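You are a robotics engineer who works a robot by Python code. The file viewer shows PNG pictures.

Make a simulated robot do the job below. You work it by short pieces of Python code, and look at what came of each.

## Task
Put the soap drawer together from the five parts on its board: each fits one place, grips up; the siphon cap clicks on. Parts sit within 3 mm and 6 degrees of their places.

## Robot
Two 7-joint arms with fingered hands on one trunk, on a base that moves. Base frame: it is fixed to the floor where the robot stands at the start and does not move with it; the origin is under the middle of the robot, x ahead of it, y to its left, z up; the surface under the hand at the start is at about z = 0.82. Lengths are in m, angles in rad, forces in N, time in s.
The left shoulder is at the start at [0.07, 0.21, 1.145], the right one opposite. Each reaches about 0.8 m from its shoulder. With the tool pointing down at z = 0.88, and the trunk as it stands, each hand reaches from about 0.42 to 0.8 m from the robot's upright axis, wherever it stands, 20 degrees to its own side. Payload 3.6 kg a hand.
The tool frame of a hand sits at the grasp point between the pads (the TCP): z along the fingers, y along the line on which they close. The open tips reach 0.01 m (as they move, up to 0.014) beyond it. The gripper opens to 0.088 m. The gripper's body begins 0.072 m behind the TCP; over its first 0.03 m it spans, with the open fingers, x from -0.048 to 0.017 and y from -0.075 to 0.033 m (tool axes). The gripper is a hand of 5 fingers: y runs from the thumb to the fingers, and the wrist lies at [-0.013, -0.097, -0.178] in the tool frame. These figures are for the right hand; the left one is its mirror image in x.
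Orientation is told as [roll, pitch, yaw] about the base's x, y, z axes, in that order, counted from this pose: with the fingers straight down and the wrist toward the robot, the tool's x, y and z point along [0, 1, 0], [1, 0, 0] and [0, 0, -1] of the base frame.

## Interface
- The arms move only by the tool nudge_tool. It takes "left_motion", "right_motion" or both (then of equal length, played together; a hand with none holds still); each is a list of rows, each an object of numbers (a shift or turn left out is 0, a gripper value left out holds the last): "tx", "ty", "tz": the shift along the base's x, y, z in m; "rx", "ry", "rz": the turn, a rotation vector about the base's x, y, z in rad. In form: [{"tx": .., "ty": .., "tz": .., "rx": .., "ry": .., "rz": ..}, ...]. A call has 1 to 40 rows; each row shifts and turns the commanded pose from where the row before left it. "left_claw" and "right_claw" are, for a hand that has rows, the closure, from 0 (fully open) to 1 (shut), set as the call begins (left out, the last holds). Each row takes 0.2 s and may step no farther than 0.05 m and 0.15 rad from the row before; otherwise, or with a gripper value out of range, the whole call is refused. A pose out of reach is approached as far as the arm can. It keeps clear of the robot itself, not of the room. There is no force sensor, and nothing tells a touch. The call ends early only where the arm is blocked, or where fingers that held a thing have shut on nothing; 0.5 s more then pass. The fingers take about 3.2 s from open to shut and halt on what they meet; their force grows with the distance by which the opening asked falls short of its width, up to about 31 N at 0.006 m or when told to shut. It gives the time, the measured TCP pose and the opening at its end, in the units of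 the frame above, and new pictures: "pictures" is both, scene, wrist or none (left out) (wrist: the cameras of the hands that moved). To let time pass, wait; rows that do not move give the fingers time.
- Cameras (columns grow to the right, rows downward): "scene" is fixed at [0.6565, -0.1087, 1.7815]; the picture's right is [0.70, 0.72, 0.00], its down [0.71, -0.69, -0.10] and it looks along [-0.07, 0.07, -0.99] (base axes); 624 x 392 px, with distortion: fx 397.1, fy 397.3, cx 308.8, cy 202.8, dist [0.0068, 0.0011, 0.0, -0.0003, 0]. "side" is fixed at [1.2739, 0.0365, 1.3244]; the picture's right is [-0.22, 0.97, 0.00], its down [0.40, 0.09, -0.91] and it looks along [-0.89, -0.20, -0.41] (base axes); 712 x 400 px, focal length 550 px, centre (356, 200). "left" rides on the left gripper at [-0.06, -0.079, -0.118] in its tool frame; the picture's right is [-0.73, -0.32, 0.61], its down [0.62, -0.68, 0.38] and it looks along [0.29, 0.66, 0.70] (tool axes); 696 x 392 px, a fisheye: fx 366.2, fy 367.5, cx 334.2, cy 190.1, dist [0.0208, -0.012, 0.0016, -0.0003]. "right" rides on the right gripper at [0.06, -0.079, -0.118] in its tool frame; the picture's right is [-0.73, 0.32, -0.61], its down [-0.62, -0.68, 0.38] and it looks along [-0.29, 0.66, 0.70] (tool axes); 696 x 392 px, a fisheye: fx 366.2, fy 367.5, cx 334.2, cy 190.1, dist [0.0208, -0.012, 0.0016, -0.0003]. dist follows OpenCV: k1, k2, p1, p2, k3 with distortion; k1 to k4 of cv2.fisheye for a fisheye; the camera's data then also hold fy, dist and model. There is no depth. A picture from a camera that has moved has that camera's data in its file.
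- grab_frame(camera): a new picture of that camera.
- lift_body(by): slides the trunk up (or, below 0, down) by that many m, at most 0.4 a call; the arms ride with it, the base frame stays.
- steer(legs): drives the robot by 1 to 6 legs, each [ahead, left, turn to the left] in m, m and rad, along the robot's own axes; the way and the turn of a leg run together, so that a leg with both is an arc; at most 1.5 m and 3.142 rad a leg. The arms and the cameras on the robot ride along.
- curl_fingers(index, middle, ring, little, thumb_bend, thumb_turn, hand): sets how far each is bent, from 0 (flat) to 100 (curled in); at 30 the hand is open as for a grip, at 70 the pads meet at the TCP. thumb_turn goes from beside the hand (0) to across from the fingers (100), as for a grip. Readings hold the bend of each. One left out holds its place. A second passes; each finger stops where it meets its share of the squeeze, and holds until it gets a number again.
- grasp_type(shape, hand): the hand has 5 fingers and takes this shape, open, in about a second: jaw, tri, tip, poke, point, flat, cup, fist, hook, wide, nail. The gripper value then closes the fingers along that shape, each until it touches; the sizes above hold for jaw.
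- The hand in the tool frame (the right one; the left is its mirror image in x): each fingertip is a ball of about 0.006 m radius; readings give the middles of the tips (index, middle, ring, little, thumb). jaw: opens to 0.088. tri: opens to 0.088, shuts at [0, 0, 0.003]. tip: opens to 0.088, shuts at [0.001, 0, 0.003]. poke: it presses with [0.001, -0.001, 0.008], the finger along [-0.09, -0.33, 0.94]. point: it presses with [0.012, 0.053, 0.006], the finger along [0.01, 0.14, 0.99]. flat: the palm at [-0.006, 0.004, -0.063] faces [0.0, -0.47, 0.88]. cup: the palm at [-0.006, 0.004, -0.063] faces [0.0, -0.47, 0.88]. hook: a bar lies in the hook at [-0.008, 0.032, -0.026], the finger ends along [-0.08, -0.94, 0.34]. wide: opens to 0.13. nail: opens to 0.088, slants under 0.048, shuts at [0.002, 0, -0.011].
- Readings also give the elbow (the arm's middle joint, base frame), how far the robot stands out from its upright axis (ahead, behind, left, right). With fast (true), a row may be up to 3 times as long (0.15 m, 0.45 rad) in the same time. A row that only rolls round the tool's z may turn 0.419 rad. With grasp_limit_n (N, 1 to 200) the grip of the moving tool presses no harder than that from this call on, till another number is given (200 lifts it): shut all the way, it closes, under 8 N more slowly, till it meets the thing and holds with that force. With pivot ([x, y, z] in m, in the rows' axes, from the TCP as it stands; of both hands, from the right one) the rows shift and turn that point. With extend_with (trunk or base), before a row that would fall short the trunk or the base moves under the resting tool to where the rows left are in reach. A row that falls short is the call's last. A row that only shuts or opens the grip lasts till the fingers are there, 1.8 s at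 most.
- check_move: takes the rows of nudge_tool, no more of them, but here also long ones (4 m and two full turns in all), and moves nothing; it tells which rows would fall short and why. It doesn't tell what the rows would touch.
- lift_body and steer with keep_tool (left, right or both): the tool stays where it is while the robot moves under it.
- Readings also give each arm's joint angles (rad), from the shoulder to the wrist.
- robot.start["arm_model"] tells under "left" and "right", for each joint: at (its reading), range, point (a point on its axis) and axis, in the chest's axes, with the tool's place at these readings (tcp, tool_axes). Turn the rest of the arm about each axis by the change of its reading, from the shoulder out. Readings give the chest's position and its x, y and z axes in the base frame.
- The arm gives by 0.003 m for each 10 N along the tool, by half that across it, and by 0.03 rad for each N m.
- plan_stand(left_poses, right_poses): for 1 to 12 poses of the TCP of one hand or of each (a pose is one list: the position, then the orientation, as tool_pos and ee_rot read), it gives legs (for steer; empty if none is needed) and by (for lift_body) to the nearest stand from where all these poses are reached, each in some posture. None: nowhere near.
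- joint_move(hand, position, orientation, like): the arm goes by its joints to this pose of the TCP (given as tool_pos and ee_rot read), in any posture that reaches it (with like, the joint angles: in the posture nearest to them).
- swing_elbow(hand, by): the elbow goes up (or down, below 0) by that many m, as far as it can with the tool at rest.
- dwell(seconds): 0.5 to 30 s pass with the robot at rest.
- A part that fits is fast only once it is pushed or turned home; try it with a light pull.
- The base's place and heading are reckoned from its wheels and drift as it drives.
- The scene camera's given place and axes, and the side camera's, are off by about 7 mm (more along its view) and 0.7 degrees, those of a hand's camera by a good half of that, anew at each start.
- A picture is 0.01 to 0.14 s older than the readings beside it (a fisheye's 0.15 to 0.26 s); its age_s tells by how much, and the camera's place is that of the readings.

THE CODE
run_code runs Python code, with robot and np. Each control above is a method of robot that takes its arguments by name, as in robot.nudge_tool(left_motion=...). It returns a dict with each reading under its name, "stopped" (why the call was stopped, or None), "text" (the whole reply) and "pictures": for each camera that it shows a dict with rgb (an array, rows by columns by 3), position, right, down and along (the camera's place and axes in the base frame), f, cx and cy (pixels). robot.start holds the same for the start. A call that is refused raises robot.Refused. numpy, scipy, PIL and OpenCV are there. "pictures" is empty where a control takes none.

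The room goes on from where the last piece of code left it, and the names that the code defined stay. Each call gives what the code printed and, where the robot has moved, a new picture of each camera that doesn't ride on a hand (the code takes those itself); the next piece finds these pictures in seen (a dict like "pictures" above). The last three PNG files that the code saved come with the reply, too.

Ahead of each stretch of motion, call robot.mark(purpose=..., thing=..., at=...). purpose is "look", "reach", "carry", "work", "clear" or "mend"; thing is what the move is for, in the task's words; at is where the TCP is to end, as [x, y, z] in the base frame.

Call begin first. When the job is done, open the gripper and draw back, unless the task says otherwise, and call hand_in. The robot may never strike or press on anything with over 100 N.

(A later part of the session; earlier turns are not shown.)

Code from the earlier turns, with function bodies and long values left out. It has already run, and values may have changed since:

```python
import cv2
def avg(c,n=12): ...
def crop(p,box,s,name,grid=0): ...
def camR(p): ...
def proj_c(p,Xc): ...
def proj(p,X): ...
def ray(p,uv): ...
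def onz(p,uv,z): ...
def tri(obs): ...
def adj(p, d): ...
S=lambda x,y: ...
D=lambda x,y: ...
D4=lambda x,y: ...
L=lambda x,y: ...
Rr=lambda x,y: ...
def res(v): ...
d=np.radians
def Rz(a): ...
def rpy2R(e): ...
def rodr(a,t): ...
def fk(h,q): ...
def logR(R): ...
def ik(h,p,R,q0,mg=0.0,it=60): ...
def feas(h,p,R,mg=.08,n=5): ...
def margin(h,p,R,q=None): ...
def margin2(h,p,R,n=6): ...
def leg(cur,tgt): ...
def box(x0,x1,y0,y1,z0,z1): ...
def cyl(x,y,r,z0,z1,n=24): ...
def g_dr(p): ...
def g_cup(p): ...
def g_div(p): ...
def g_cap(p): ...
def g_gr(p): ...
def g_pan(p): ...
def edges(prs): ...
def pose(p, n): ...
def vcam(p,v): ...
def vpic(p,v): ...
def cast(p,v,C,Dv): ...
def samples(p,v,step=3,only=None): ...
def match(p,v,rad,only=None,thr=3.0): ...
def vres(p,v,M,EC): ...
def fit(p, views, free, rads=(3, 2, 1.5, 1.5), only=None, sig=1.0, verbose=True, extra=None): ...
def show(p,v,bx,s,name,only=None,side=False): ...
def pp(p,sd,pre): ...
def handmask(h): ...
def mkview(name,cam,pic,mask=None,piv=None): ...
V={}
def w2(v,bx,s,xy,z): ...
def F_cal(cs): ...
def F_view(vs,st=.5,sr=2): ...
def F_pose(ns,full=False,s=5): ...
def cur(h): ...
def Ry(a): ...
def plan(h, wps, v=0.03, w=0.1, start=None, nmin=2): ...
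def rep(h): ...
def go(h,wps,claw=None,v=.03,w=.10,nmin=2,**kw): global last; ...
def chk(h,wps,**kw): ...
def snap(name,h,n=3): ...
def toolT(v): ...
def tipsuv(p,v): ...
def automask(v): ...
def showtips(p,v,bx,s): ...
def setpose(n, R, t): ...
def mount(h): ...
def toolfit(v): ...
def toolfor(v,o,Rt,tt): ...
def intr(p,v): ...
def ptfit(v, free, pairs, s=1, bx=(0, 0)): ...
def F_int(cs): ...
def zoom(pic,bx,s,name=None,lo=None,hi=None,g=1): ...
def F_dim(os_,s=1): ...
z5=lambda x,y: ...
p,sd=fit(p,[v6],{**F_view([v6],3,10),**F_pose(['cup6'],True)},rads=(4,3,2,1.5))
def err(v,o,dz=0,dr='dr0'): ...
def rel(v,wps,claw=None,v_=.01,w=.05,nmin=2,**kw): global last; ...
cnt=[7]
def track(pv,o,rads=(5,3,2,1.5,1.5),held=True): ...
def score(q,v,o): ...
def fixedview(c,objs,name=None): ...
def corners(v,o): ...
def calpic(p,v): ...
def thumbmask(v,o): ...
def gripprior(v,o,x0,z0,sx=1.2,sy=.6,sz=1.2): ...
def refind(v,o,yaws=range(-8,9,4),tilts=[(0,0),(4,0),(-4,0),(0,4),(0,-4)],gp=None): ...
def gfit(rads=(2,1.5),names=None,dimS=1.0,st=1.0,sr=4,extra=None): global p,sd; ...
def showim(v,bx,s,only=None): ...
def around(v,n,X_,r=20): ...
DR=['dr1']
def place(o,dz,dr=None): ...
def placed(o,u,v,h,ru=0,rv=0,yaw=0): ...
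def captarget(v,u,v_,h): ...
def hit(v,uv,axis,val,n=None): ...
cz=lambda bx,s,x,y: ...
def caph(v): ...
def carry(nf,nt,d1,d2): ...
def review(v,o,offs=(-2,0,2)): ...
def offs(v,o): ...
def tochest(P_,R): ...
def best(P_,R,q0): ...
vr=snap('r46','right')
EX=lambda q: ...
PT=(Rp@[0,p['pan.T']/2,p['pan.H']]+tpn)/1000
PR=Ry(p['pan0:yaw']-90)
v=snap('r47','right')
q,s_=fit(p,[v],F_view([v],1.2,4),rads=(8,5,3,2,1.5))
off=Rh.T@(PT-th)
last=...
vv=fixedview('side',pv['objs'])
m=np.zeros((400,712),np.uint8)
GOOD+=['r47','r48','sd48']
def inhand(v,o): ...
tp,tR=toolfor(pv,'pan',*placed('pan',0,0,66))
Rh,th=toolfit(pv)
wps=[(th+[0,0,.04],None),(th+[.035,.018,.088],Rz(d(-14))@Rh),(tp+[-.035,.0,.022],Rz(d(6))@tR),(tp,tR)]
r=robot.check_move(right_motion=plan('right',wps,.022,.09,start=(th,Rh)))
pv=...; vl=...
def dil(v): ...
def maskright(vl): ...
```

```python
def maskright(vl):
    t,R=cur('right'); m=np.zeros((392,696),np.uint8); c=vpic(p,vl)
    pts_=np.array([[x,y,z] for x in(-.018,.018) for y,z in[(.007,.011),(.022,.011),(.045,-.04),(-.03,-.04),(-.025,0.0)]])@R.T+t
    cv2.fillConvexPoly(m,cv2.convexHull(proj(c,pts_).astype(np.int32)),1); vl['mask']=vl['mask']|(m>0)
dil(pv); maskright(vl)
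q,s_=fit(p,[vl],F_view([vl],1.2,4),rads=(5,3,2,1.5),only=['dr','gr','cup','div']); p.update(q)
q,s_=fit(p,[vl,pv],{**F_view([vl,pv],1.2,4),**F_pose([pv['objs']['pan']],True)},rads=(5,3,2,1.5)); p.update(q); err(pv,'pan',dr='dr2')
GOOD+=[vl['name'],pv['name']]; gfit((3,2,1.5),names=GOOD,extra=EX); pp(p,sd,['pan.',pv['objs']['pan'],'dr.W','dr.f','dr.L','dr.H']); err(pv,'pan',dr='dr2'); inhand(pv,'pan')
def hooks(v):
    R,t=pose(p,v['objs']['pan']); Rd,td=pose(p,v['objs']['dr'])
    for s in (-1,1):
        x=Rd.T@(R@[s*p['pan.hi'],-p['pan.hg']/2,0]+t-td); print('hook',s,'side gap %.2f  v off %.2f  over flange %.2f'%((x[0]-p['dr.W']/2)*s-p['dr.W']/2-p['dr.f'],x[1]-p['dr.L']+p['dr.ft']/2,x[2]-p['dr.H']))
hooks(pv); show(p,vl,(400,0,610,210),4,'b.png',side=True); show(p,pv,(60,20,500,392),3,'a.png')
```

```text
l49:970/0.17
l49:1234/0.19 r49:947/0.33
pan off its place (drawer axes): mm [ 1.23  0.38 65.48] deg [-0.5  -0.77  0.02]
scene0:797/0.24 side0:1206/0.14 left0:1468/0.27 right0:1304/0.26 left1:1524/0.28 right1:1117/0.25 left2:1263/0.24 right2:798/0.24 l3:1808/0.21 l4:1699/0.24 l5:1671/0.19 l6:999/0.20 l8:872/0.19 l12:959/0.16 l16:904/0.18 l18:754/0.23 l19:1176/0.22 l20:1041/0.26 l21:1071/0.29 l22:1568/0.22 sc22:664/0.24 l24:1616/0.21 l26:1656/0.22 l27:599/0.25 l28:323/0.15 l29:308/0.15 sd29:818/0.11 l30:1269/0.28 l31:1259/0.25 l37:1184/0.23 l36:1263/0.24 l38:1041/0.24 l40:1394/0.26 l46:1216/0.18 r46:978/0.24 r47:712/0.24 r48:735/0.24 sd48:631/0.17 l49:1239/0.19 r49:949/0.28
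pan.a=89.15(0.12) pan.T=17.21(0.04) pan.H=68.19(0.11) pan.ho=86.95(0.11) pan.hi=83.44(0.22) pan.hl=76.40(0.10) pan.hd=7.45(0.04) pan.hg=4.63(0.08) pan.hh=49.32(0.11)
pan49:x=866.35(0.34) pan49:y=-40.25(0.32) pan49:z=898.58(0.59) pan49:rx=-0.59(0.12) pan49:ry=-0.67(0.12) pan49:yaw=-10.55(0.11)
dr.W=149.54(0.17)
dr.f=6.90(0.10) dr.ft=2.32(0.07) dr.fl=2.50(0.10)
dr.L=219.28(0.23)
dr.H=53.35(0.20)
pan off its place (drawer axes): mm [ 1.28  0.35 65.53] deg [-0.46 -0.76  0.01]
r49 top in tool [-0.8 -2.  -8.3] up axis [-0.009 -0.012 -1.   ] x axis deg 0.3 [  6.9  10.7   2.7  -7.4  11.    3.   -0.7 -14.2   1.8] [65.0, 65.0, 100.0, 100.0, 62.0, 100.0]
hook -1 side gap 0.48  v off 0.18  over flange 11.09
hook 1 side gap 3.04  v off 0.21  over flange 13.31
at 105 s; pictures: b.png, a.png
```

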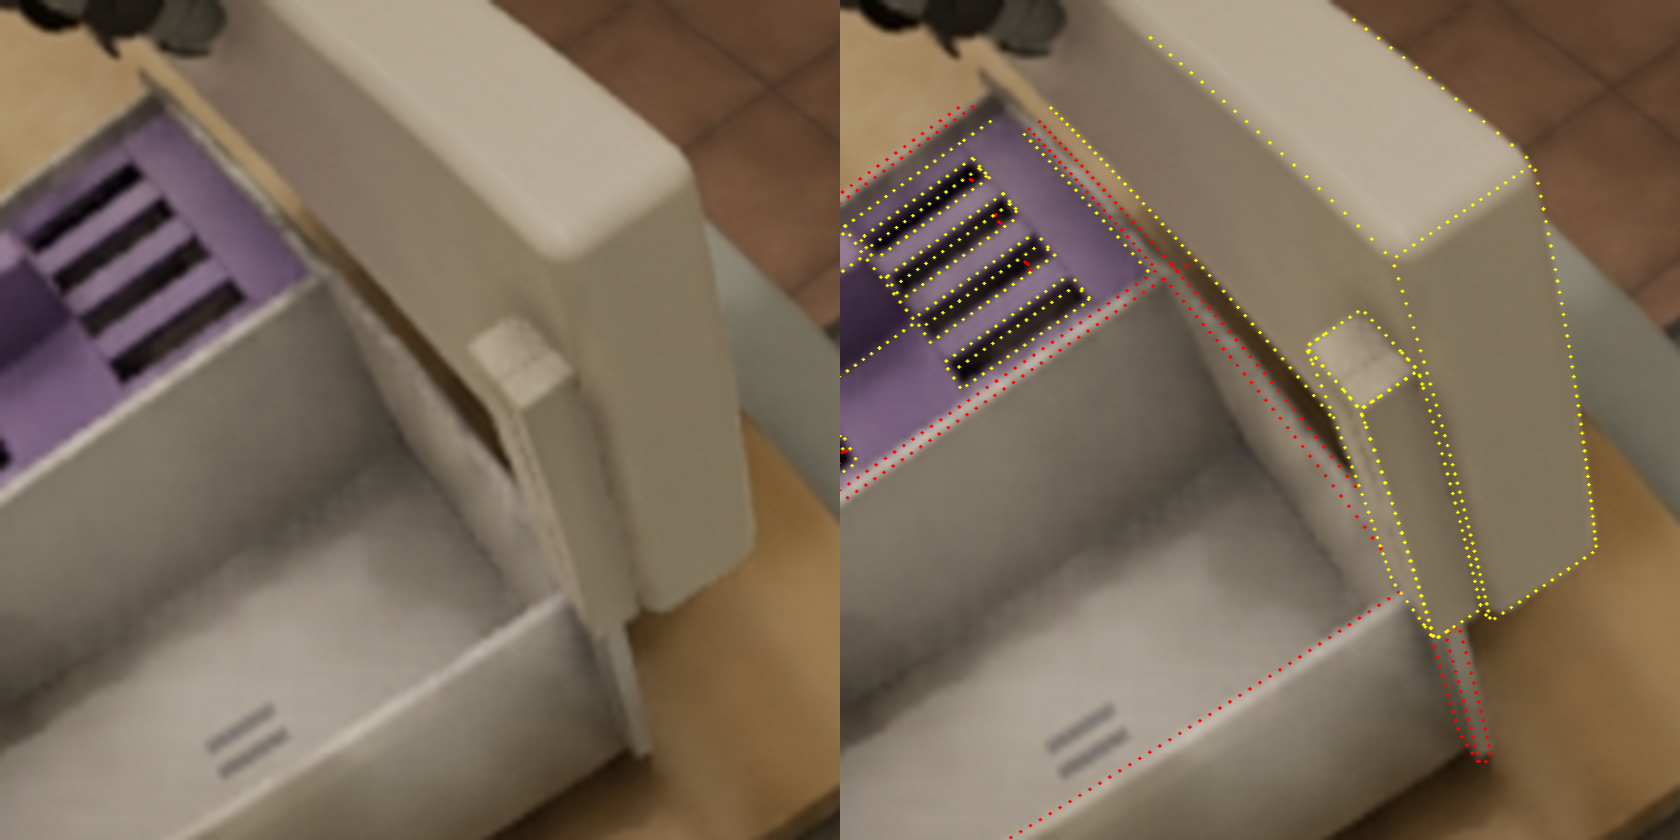

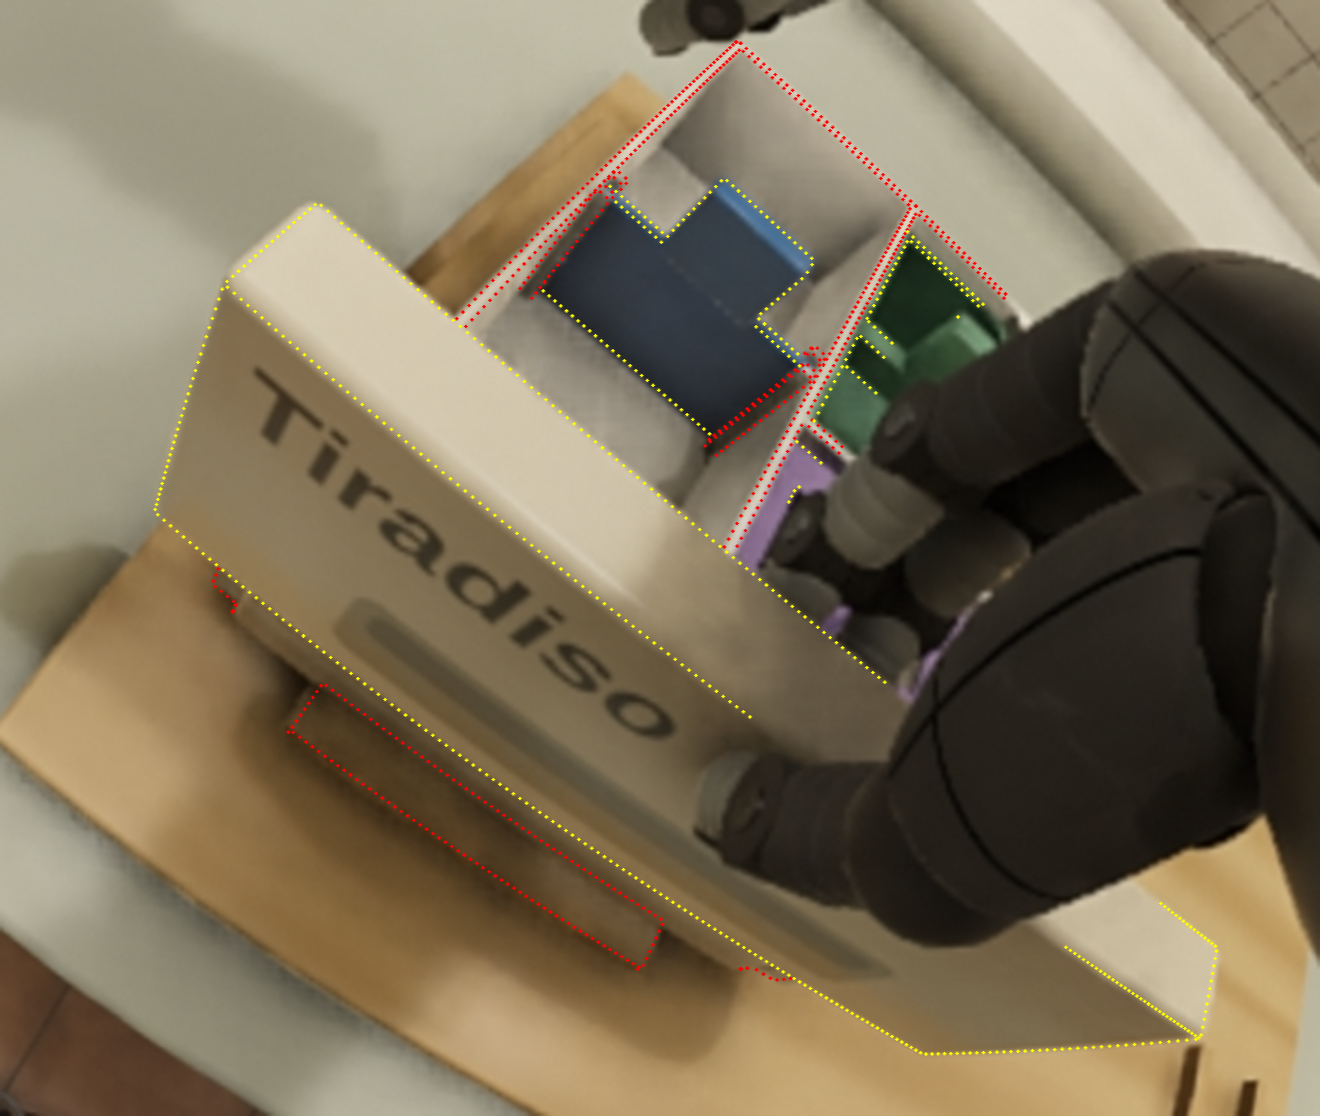

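```python
def track2(pv,vl0):
    v=track(pv,'pan'); dil(v)
    vl=snap('l'+v['name'][1:],'left'); automask(vl); vl['objs']=dict(v['objs']); maskright(vl)
    q,_=fit(p,[vl],F_view([vl],1.2,4),rads=(5,3,2,1.5),only=['dr','gr','cup','div'],verbose=False); p.update(q)
    n=v['objs']['pan']; R,t=pose(p,n); th=toolfit(v)[1]*1000; Rd,_=pose(p,DR[0]); bst=None
    for rv_ in [(0,0,0),(0,0,2),(0,0,-2),(0,0,5),(0,0,-5),(0,2,0),(0,-2,0),(2,0,0),(-2,0,0)]:
        Z=cv2.Rodrigues(Rd@np.radians(rv_))[0]; setpose(n,Z@R,th+Z@(t-th))
        q,_=fit(p,[vl,v],F_pose([n],True,2.5),rads=(7,4,2.5,1.5),only=['pan'],verbose=False); s=score(q,v,'pan')+2*score(q,vl,'pan')
        if bst is None or s>bst[0]: bst=(s,q)
    p.update(bst[1]); q,s_=fit(p,[vl,v],{**F_view([vl,v],1.2,4),**F_pose([n],True)},rads=(2,1.5)); p.update(q)
    print('score',bst[0]); err(v,'pan',dr=DR[0]); inhand(v,'pan'); hooks(v); show(p,vl,(400,0,610,210),4,'b.png',side=True); show(p,v,(60,20,500,392),2.5,'a.png'); return v,vl
rel(pv,[toolfor(pv,'pan',*placed('pan',0,.45,55.5))],v_=.003)
pv,vl=track2(pv,vl)
```

```text
t 106.7 stopped None pos [0.8664, -0.0335, 0.9496] rot [  -0.92    0.92 -100.21] open 0.014 q [1.929, -0.072, -1.888, 1.901, 1.213, -1.4, 2.04]
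r50:982/0.30
v.r50.0=0.23(0.24) v.r50.1=-0.89(0.17) v.r50.2=-0.89(0.32) v.r50.3=0.36(1.72) v.r50.4=-0.96(2.12) v.r50.5=-0.24(1.11)
pan50:x=865.30(0.20) pan50:y=-40.77(0.18) pan50:z=889.94(0.39) pan50:rx=-0.33(0.15) pan50:ry=-0.25(0.21) pan50:yaw=-10.17(0.13)
pan off its place (drawer axes): mm [ 0.34 -0.35 56.89] deg [-0.28 -0.31  0.39]
l50:1199/0.19 r50:983/0.31
score 582.2087347674579
pan off its place (drawer axes): mm [ 0.85 -0.23 56.4 ] deg [0.23 0.09 0.24]
r50 top in tool [-0.5 -2.3 -8.8] up axis [-0.013 -0.013 -1.   ] x axis deg 0.1 [  6.9  10.7   2.7  -7.4  11.    3.   -0.7 -14.2   1.8] [65.0, 65.0, 100.0, 100.0, 62.0, 100.0]
hook -1 side gap 0.90  v off -0.73  over flange 3.17
hook 1 side gap 2.63  v off -0.05  over flange 2.92
at 107 s; pictures: scene, side, b.png, a.png
```

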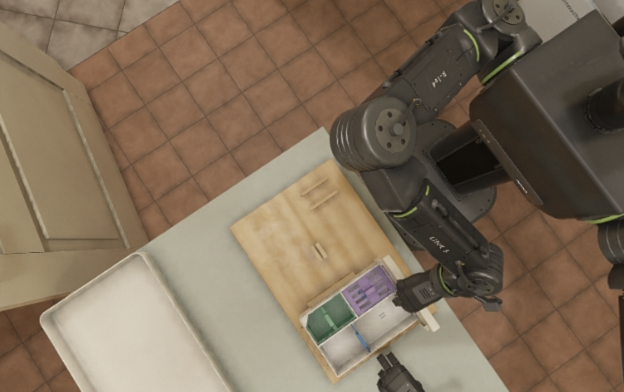

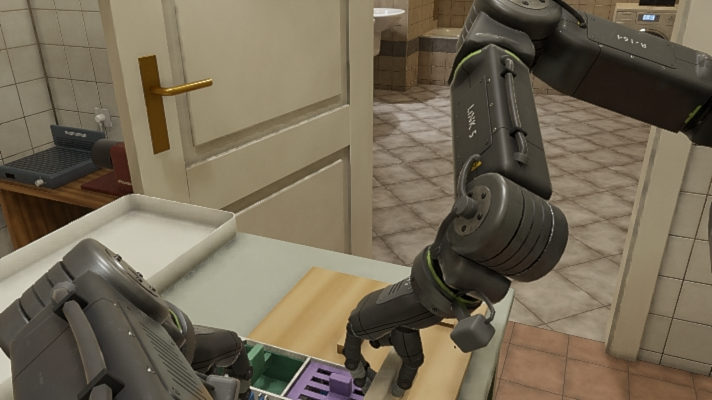

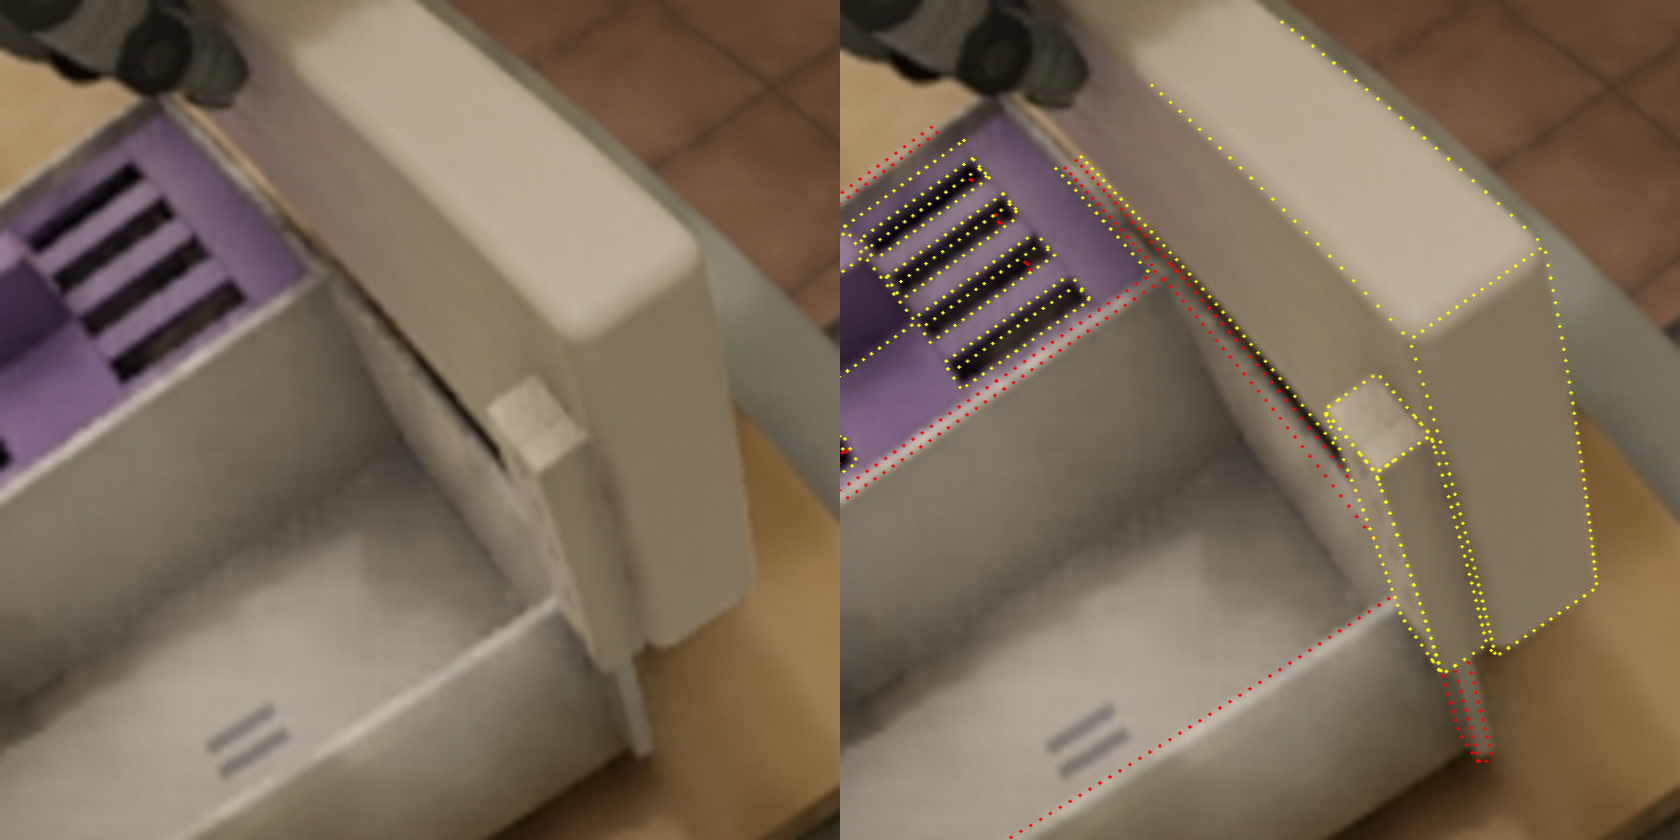

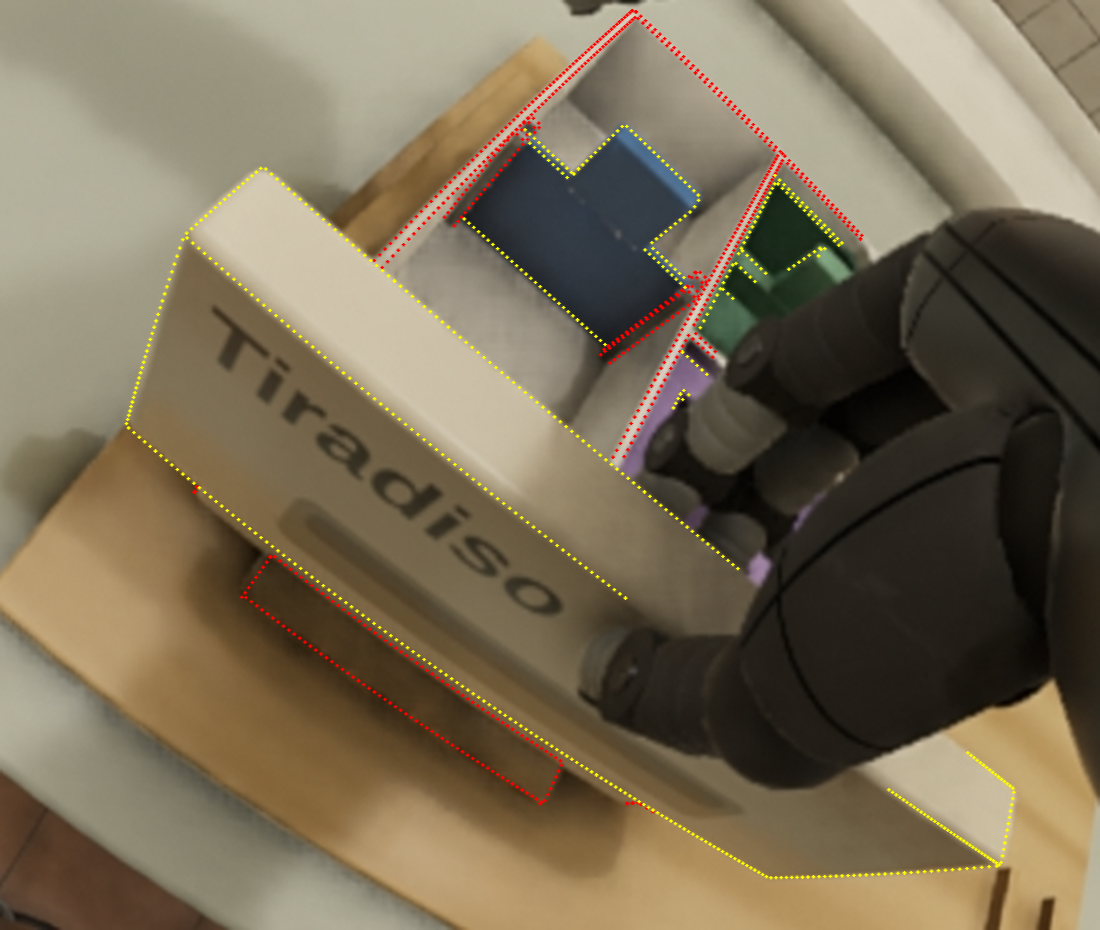

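```python
rel(pv,[toolfor(pv,'pan',*placed('pan',0,.55,55.3,.2,0,0)),toolfor(pv,'pan',*placed('pan',0,.55,49.5,.2,0,0))],v_=.0016)
pv,vl=track2(pv,vl)
```

```text
t 108.1 stopped None pos [0.8648, -0.0323, 0.9434] rot [  -0.97    0.92 -100.61] open 0.014 q [1.916, -0.075, -1.899, 1.902, 1.203, -1.401, 2.056]
r51:947/0.23
v.r51.0=-0.10(0.23) v.r51.1=1.01(0.26) v.r51.2=-0.12(0.33) v.r51.3=1.45(1.65) v.r51.4=-1.38(2.01) v.r51.5=-0.42(1.09)
pan51:x=864.14(0.20) pan51:y=-39.17(0.26) pan51:z=884.99(0.39) pan51:rx=-0.20(0.14) pan51:ry=-1.27(0.19) pan51:yaw=-10.36(0.12)
pan off its place (drawer axes): mm [-1.09  1.   51.94] deg [ 0.03 -1.28  0.2 ]
l51:1170/0.18 r51:962/0.28
score 625.2112530143067
pan off its place (drawer axes): mm [-1.08  0.58 50.77] deg [ 0.53 -0.57 -0.19]
r51 top in tool [-0.8 -1.7 -8.5] up axis [-0.025 -0.008 -1.   ] x axis deg 0.0 [  6.9  10.7   2.7  -7.4  11.    3.   -0.7 -14.2   1.8] [65.0, 65.0, 100.0, 100.0, 62.0, 100.0]
hook -1 side gap 2.84  v off 0.71  over flange -3.43
hook 1 side gap 0.68  v off 0.14  over flange -1.77
at 108 s; pictures: scene, side, b.png, a.png
```

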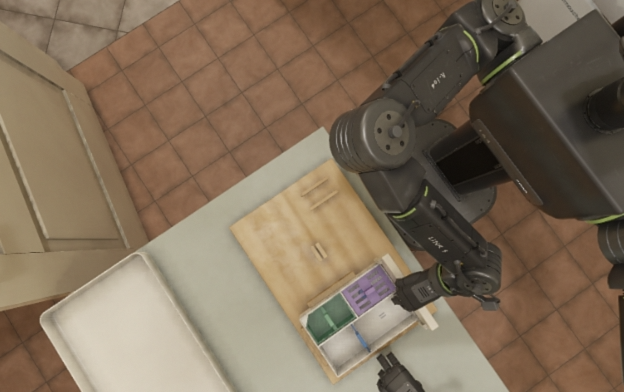

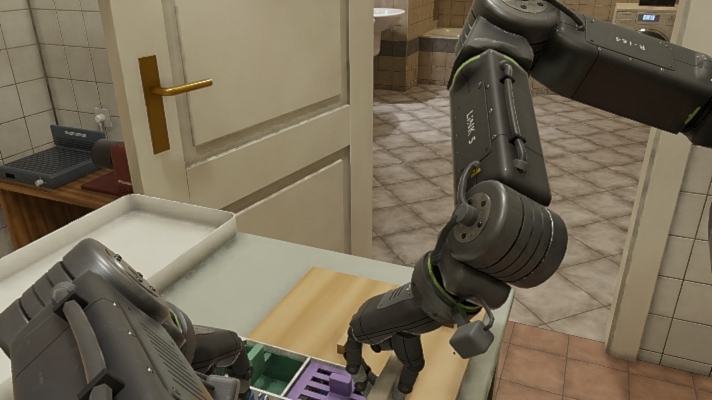

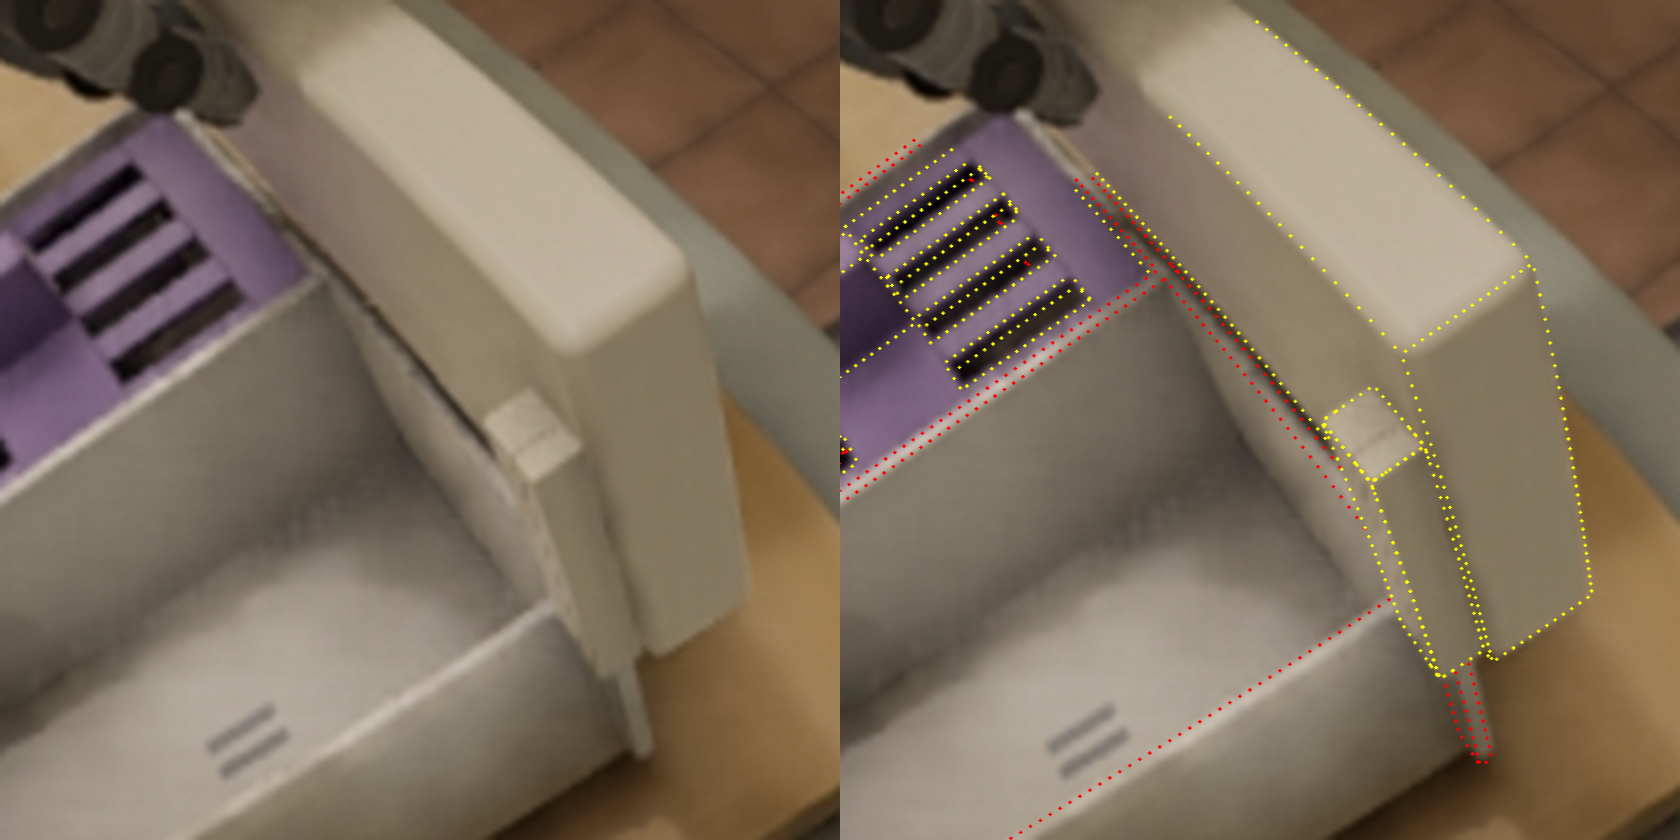

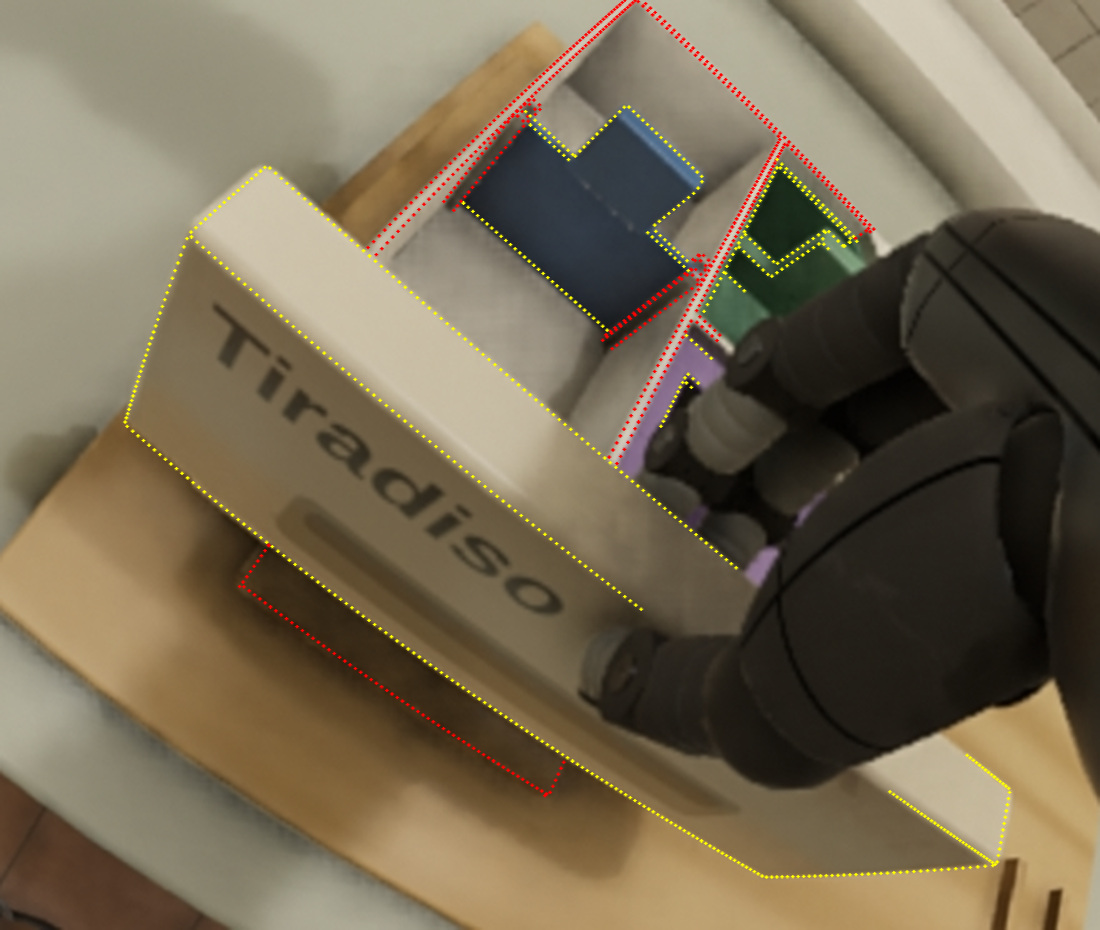

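```python
Rd,_=pose(p,'dr2'); Rh,th=toolfit(pv)
rel(pv,[(th+Rd@[.0009,-.0001,0],None),(th+Rd@[.0009,-.0001,-.005],None)],v_=.0015)
pv,vl=track2(pv,vl)
```

```text
t 109.2 stopped None pos [0.8662, -0.0335, 0.938] rot [  -0.92    0.92 -100.73] open 0.014 q [1.906, -0.082, -1.908, 1.895, 1.192, -1.398, 2.059]
r52:937/0.25
v.r52.0=0.37(0.22) v.r52.1=-0.89(0.26) v.r52.2=0.47(0.34) v.r52.3=-0.24(1.76) v.r52.4=-2.20(2.03) v.r52.5=-0.50(1.10)
pan52:x=864.44(0.20) pan52:y=-39.54(0.26) pan52:z=880.12(0.40) pan52:rx=-0.20(0.14) pan52:ry=-0.09(0.19) pan52:yaw=-10.74(0.12)
pan off its place (drawer axes): mm [-0.73  0.7  47.07] deg [-0.18 -0.13 -0.18]
l52:1103/0.20 r52:958/0.27
score 578.7588005462131
pan off its place (drawer axes): mm [-0.72  0.36 46.  ] deg [ 0.3   0.27 -0.39]
r52 top in tool [-0.6 -1.6 -8.3] up axis [-0.011 -0.012 -1.   ] x axis deg 0.2 [  6.9  10.7   2.7  -7.4  11.    3.   -0.7 -14.2   1.8] [65.0, 65.0, 100.0, 100.0, 62.0, 100.0]
hook -1 side gap 2.50  v off 0.77  over flange -6.96
hook 1 side gap 1.02  v off -0.37  over flange -7.75
at 109 s; pictures: scene, side, b.png, a.png
```

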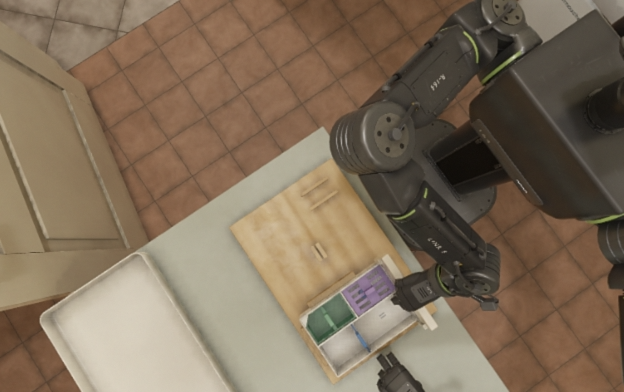

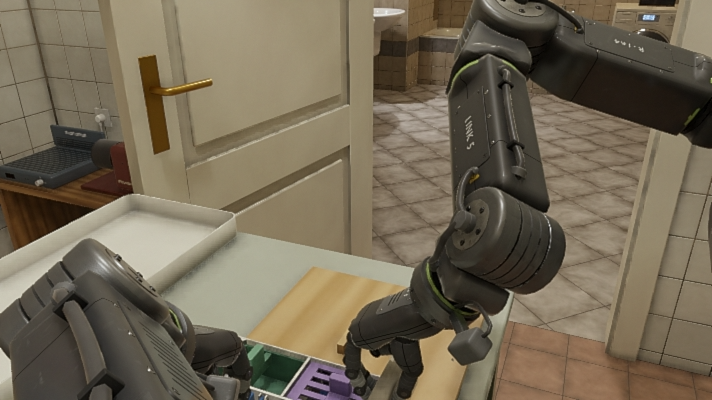

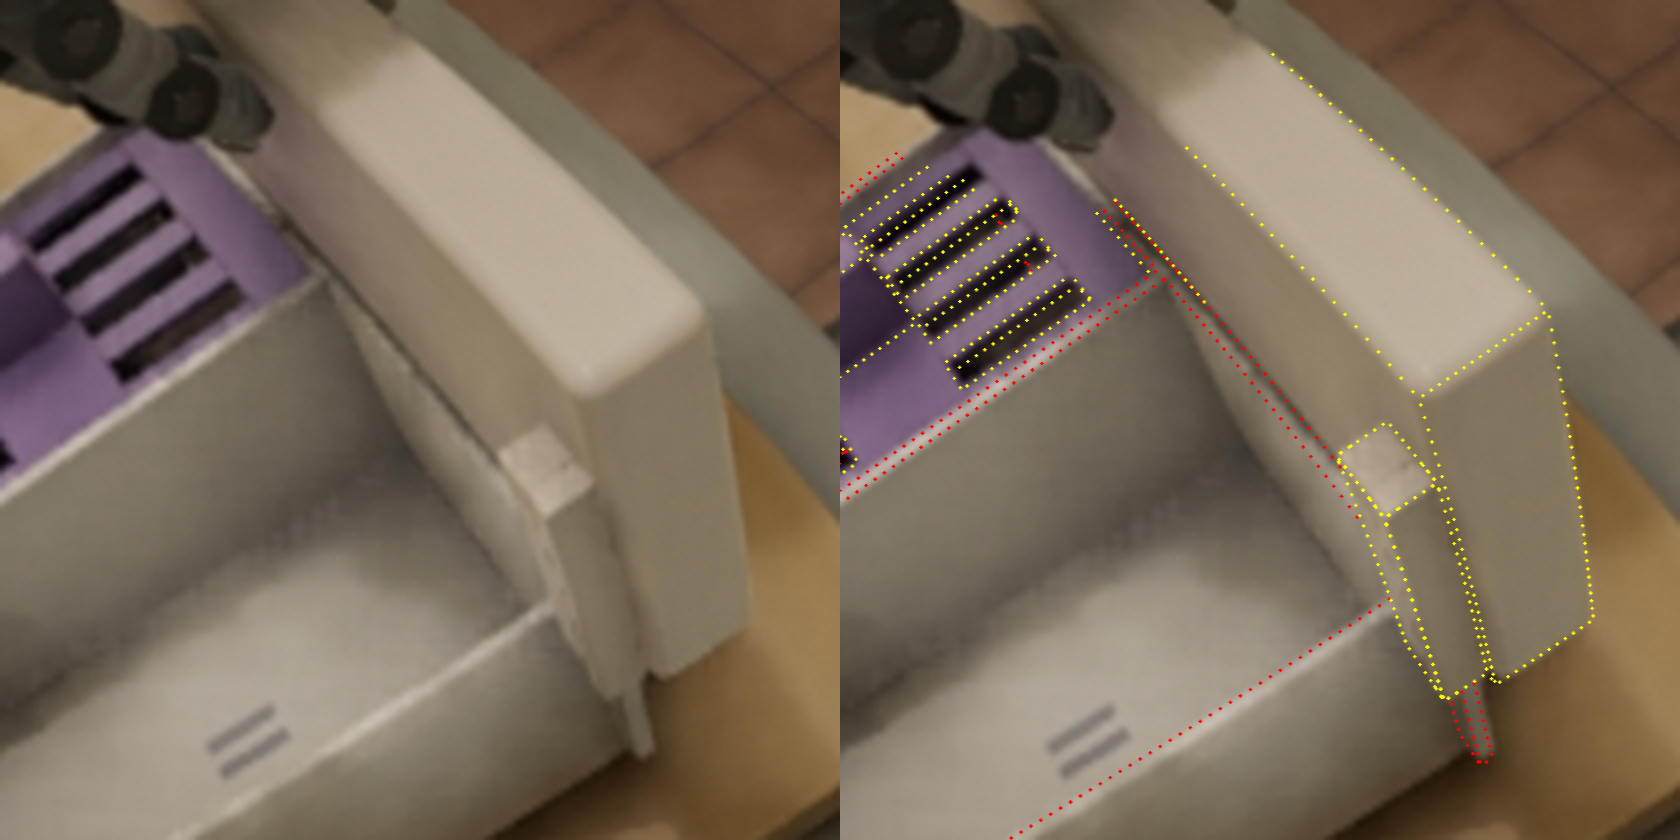

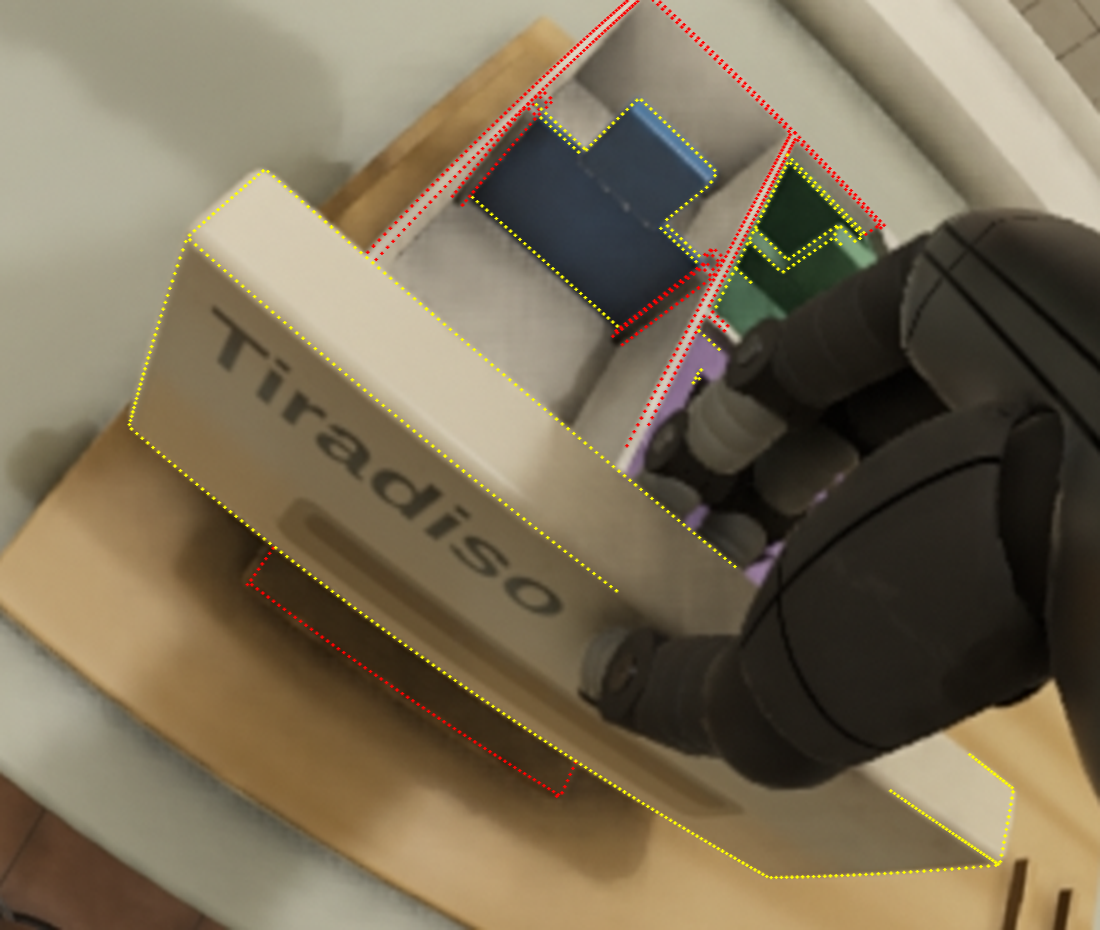

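```python
Rh,th=toolfit(pv)
rel(pv,[(th+Rd@[.0002,0,-.0402],None)],v_=.006)
pv,vl=track2(pv,vl); print(toolfit(pv)[1]-th)
```

```text
t 110.9 stopped None pos [0.8678, -0.0332, 0.9008] rot [  -0.57    0.74 -100.73] open 0.0144 q [1.792, -0.093, -1.944, 1.881, 1.073, -1.415, 2.094]
r53:882/0.26
v.r53.0=-0.15(0.14) v.r53.1=0.95(0.32) v.r53.2=-0.69(0.34) v.r53.3=1.47(1.76) v.r53.4=-2.49(1.84) v.r53.5=-1.66(1.11)
pan53:x=865.05(0.17) pan53:y=-40.49(0.34) pan53:z=842.32(0.41) pan53:rx=-0.83(0.15) pan53:ry=-0.01(0.19) pan53:yaw=-10.69(0.12)
pan off its place (drawer axes): mm [ 0.05 -0.13  9.27] deg [-0.82 -0.17 -0.13]
l53:918/0.21 r53:899/0.28
score 522.7877051279021
pan off its place (drawer axes): mm [ 0.06 -0.23  8.88] deg [-0.63 -0.18 -0.1 ]
r53 top in tool [-0.2 -2.3 -9.5] up axis [-0.011 -0.023 -1.   ] x axis deg -0.0 [  6.9  10.7   2.7  -7.1  11.4   3.2   0.3 -15.    1.9] [66.0, 66.0, 100.0, 100.0, 62.0, 100.0]
hook -1 side gap 1.71  v off -0.25  over flange -44.71
hook 1 side gap 1.82  v off -0.54  over flange -44.18
[-0.0002 -0.0001 -0.0385]
at 111 s; pictures: scene, side, b.png, a.png
```

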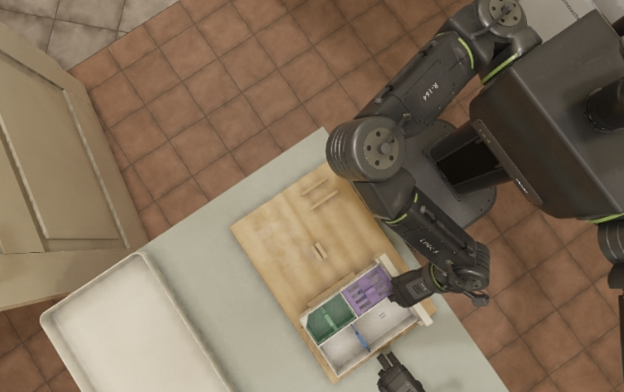

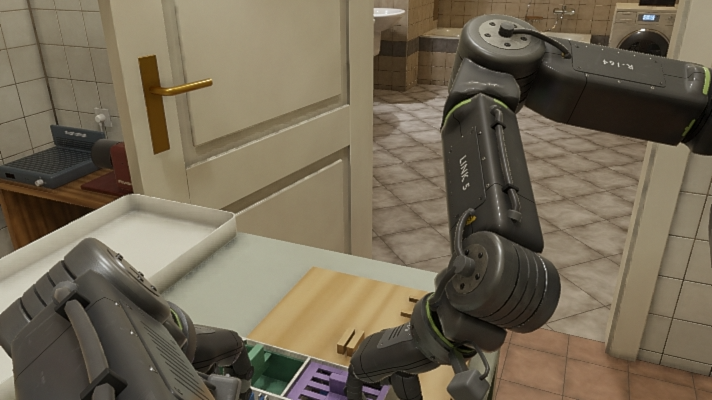

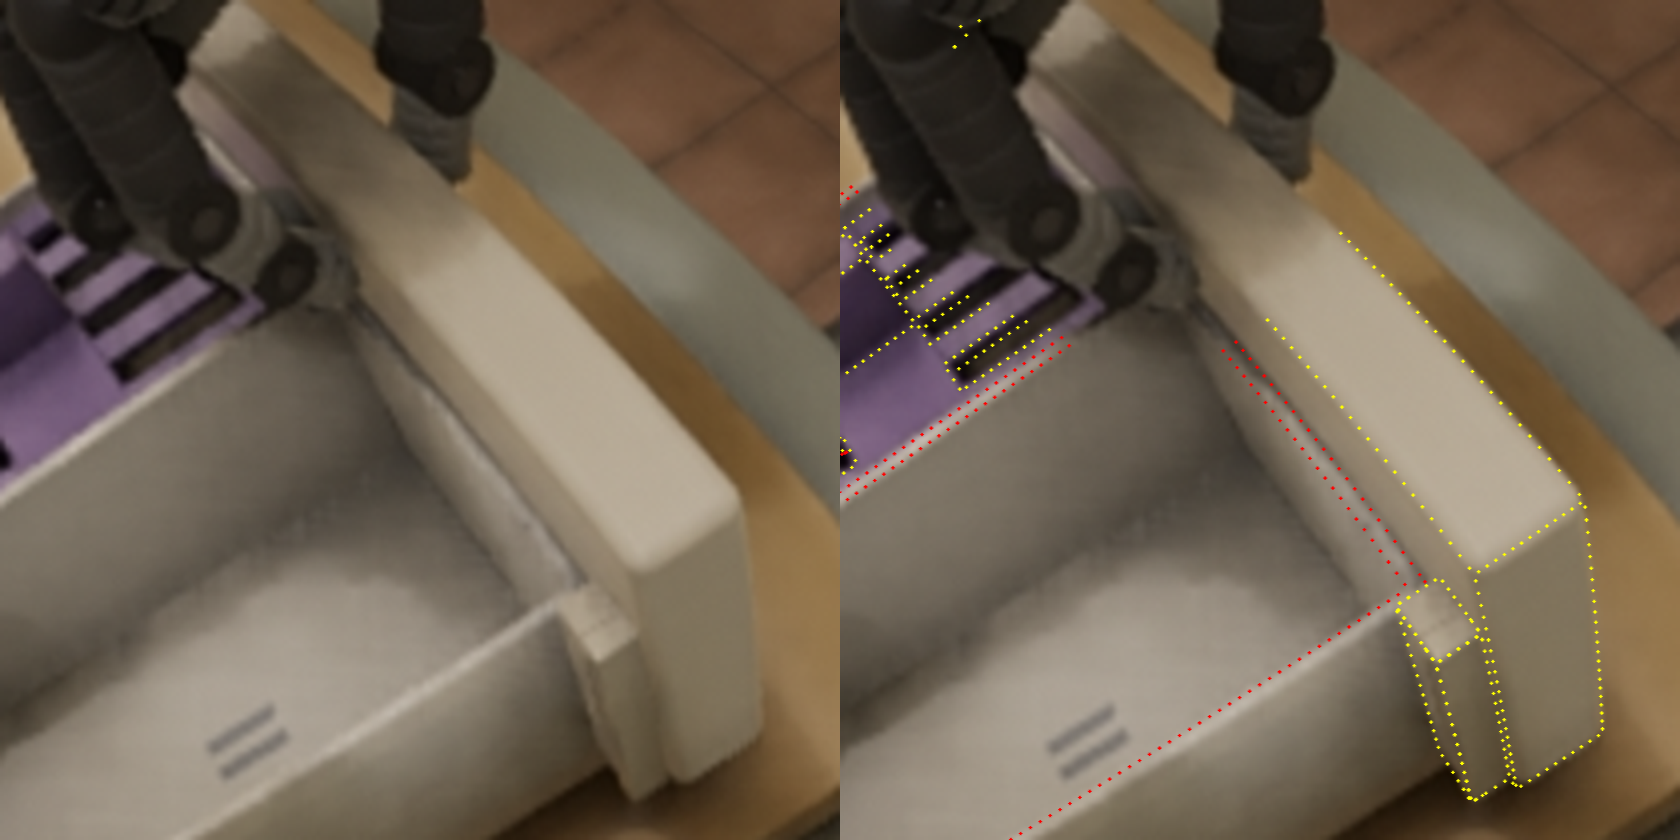

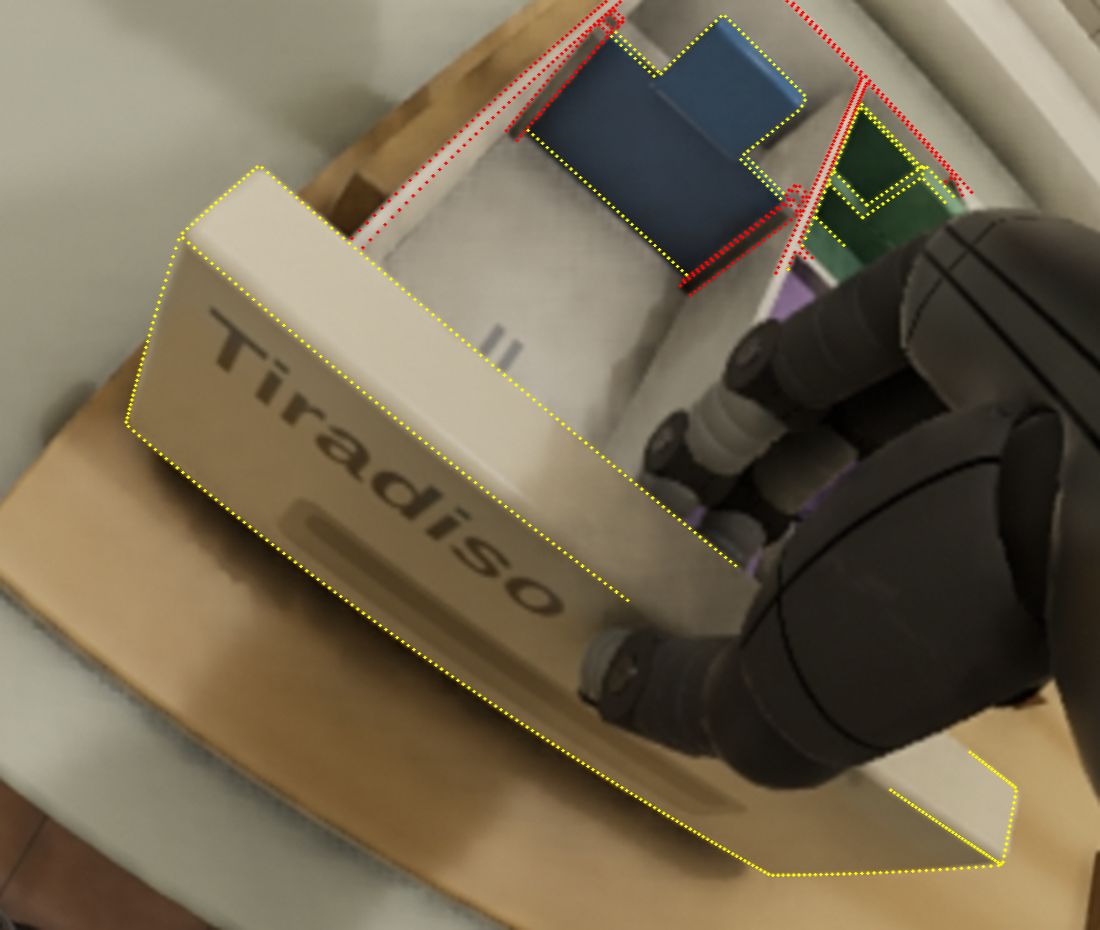

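```python
rep('right'); rep('left')
print({k:(v if k not in('text','pictures') else '') for k,v in last.items()})
```

```text
t 110.9 stopped None pos [0.8678, -0.0332, 0.9008] rot [  -0.57    0.74 -100.73] open 0.0144 q [1.792, -0.093, -1.944, 1.881, 1.073, -1.415, 2.094]
t 110.9 stopped None pos [0.9461, -0.1624, 0.9573] rot [  0.23  -0.29 177.27] open 0.031 q [1.772, 0.995, -1.881, 1.613, 2.227, -1.03, -1.044]
{'stopped': None, 'text': '', 't': 110.9, 'left_tool_pos': [0.9461, -0.1624, 0.9573], 'left_ee_rot': [0.004, -0.005, 3.094], 'left_opening': 0.031, 'left_shape': 'tri', 'left_bend': [56.0, 56.0, 95.0, 96.0, 56.0, 100.0], 'left_fingertips': [[-0.0084, 0.0216, 0.0041], [0.0065, 0.0216, 0.0025], [0.021, -0.0059, -0.0472], [0.0298, -0.0074, -0.0521], [0.0004, -0.0215, 0.0018]], 'left_joint angles': [1.772, 0.995, -1.881, 1.613, 2.227, -1.03, -1.044], 'left_elbow': [1.2244, 0.0536, 1.1747], 'right_tool_pos': [0.8678, -0.0332, 0.9008], 'right_ee_rot': [-0.01, 0.013, -1.758], 'right_opening': 0.0144, 'right_shape': 'tri', 'right_bend': [66.0, 66.0, 100.0, 100.0, 62.0, 100.0], 'right_fingertips': [[0.0069, 0.0107, 0.0027], [-0.0071, 0.0114, 0.0032], [-0.022, -0.0036, -0.0556], [-0.0319, -0.0049, -0.0592], [0.0003, -0.015, 0.0019]], 'right_joint angles': [1.792, -0.093, -1.944, 1.881, 1.073, -1.415, 2.094], 'right_elbow': [0.6054, 0.0501, 1.2005], "right joints allow a turn about the tool's z of": [0.524, -1.222], 'trunk travel left (down, up)': [-0.681, 0.259], 'robot x, y, heading': [0.822, 0.3847, -1.753], 'stands out': [0.572, 0.267, 0.525, 0.267], 'chest position': [0.8259, 0.3842, 1.1445], 'chest axes': [[-0.1791, -0.9838, -0.0023], [0.9838, -0.1791, -0.0012], [0.0008, -0.0025, 1.0]], 'pictures': ''}
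at 111 s; pictures: none, as the robot has not moved
```

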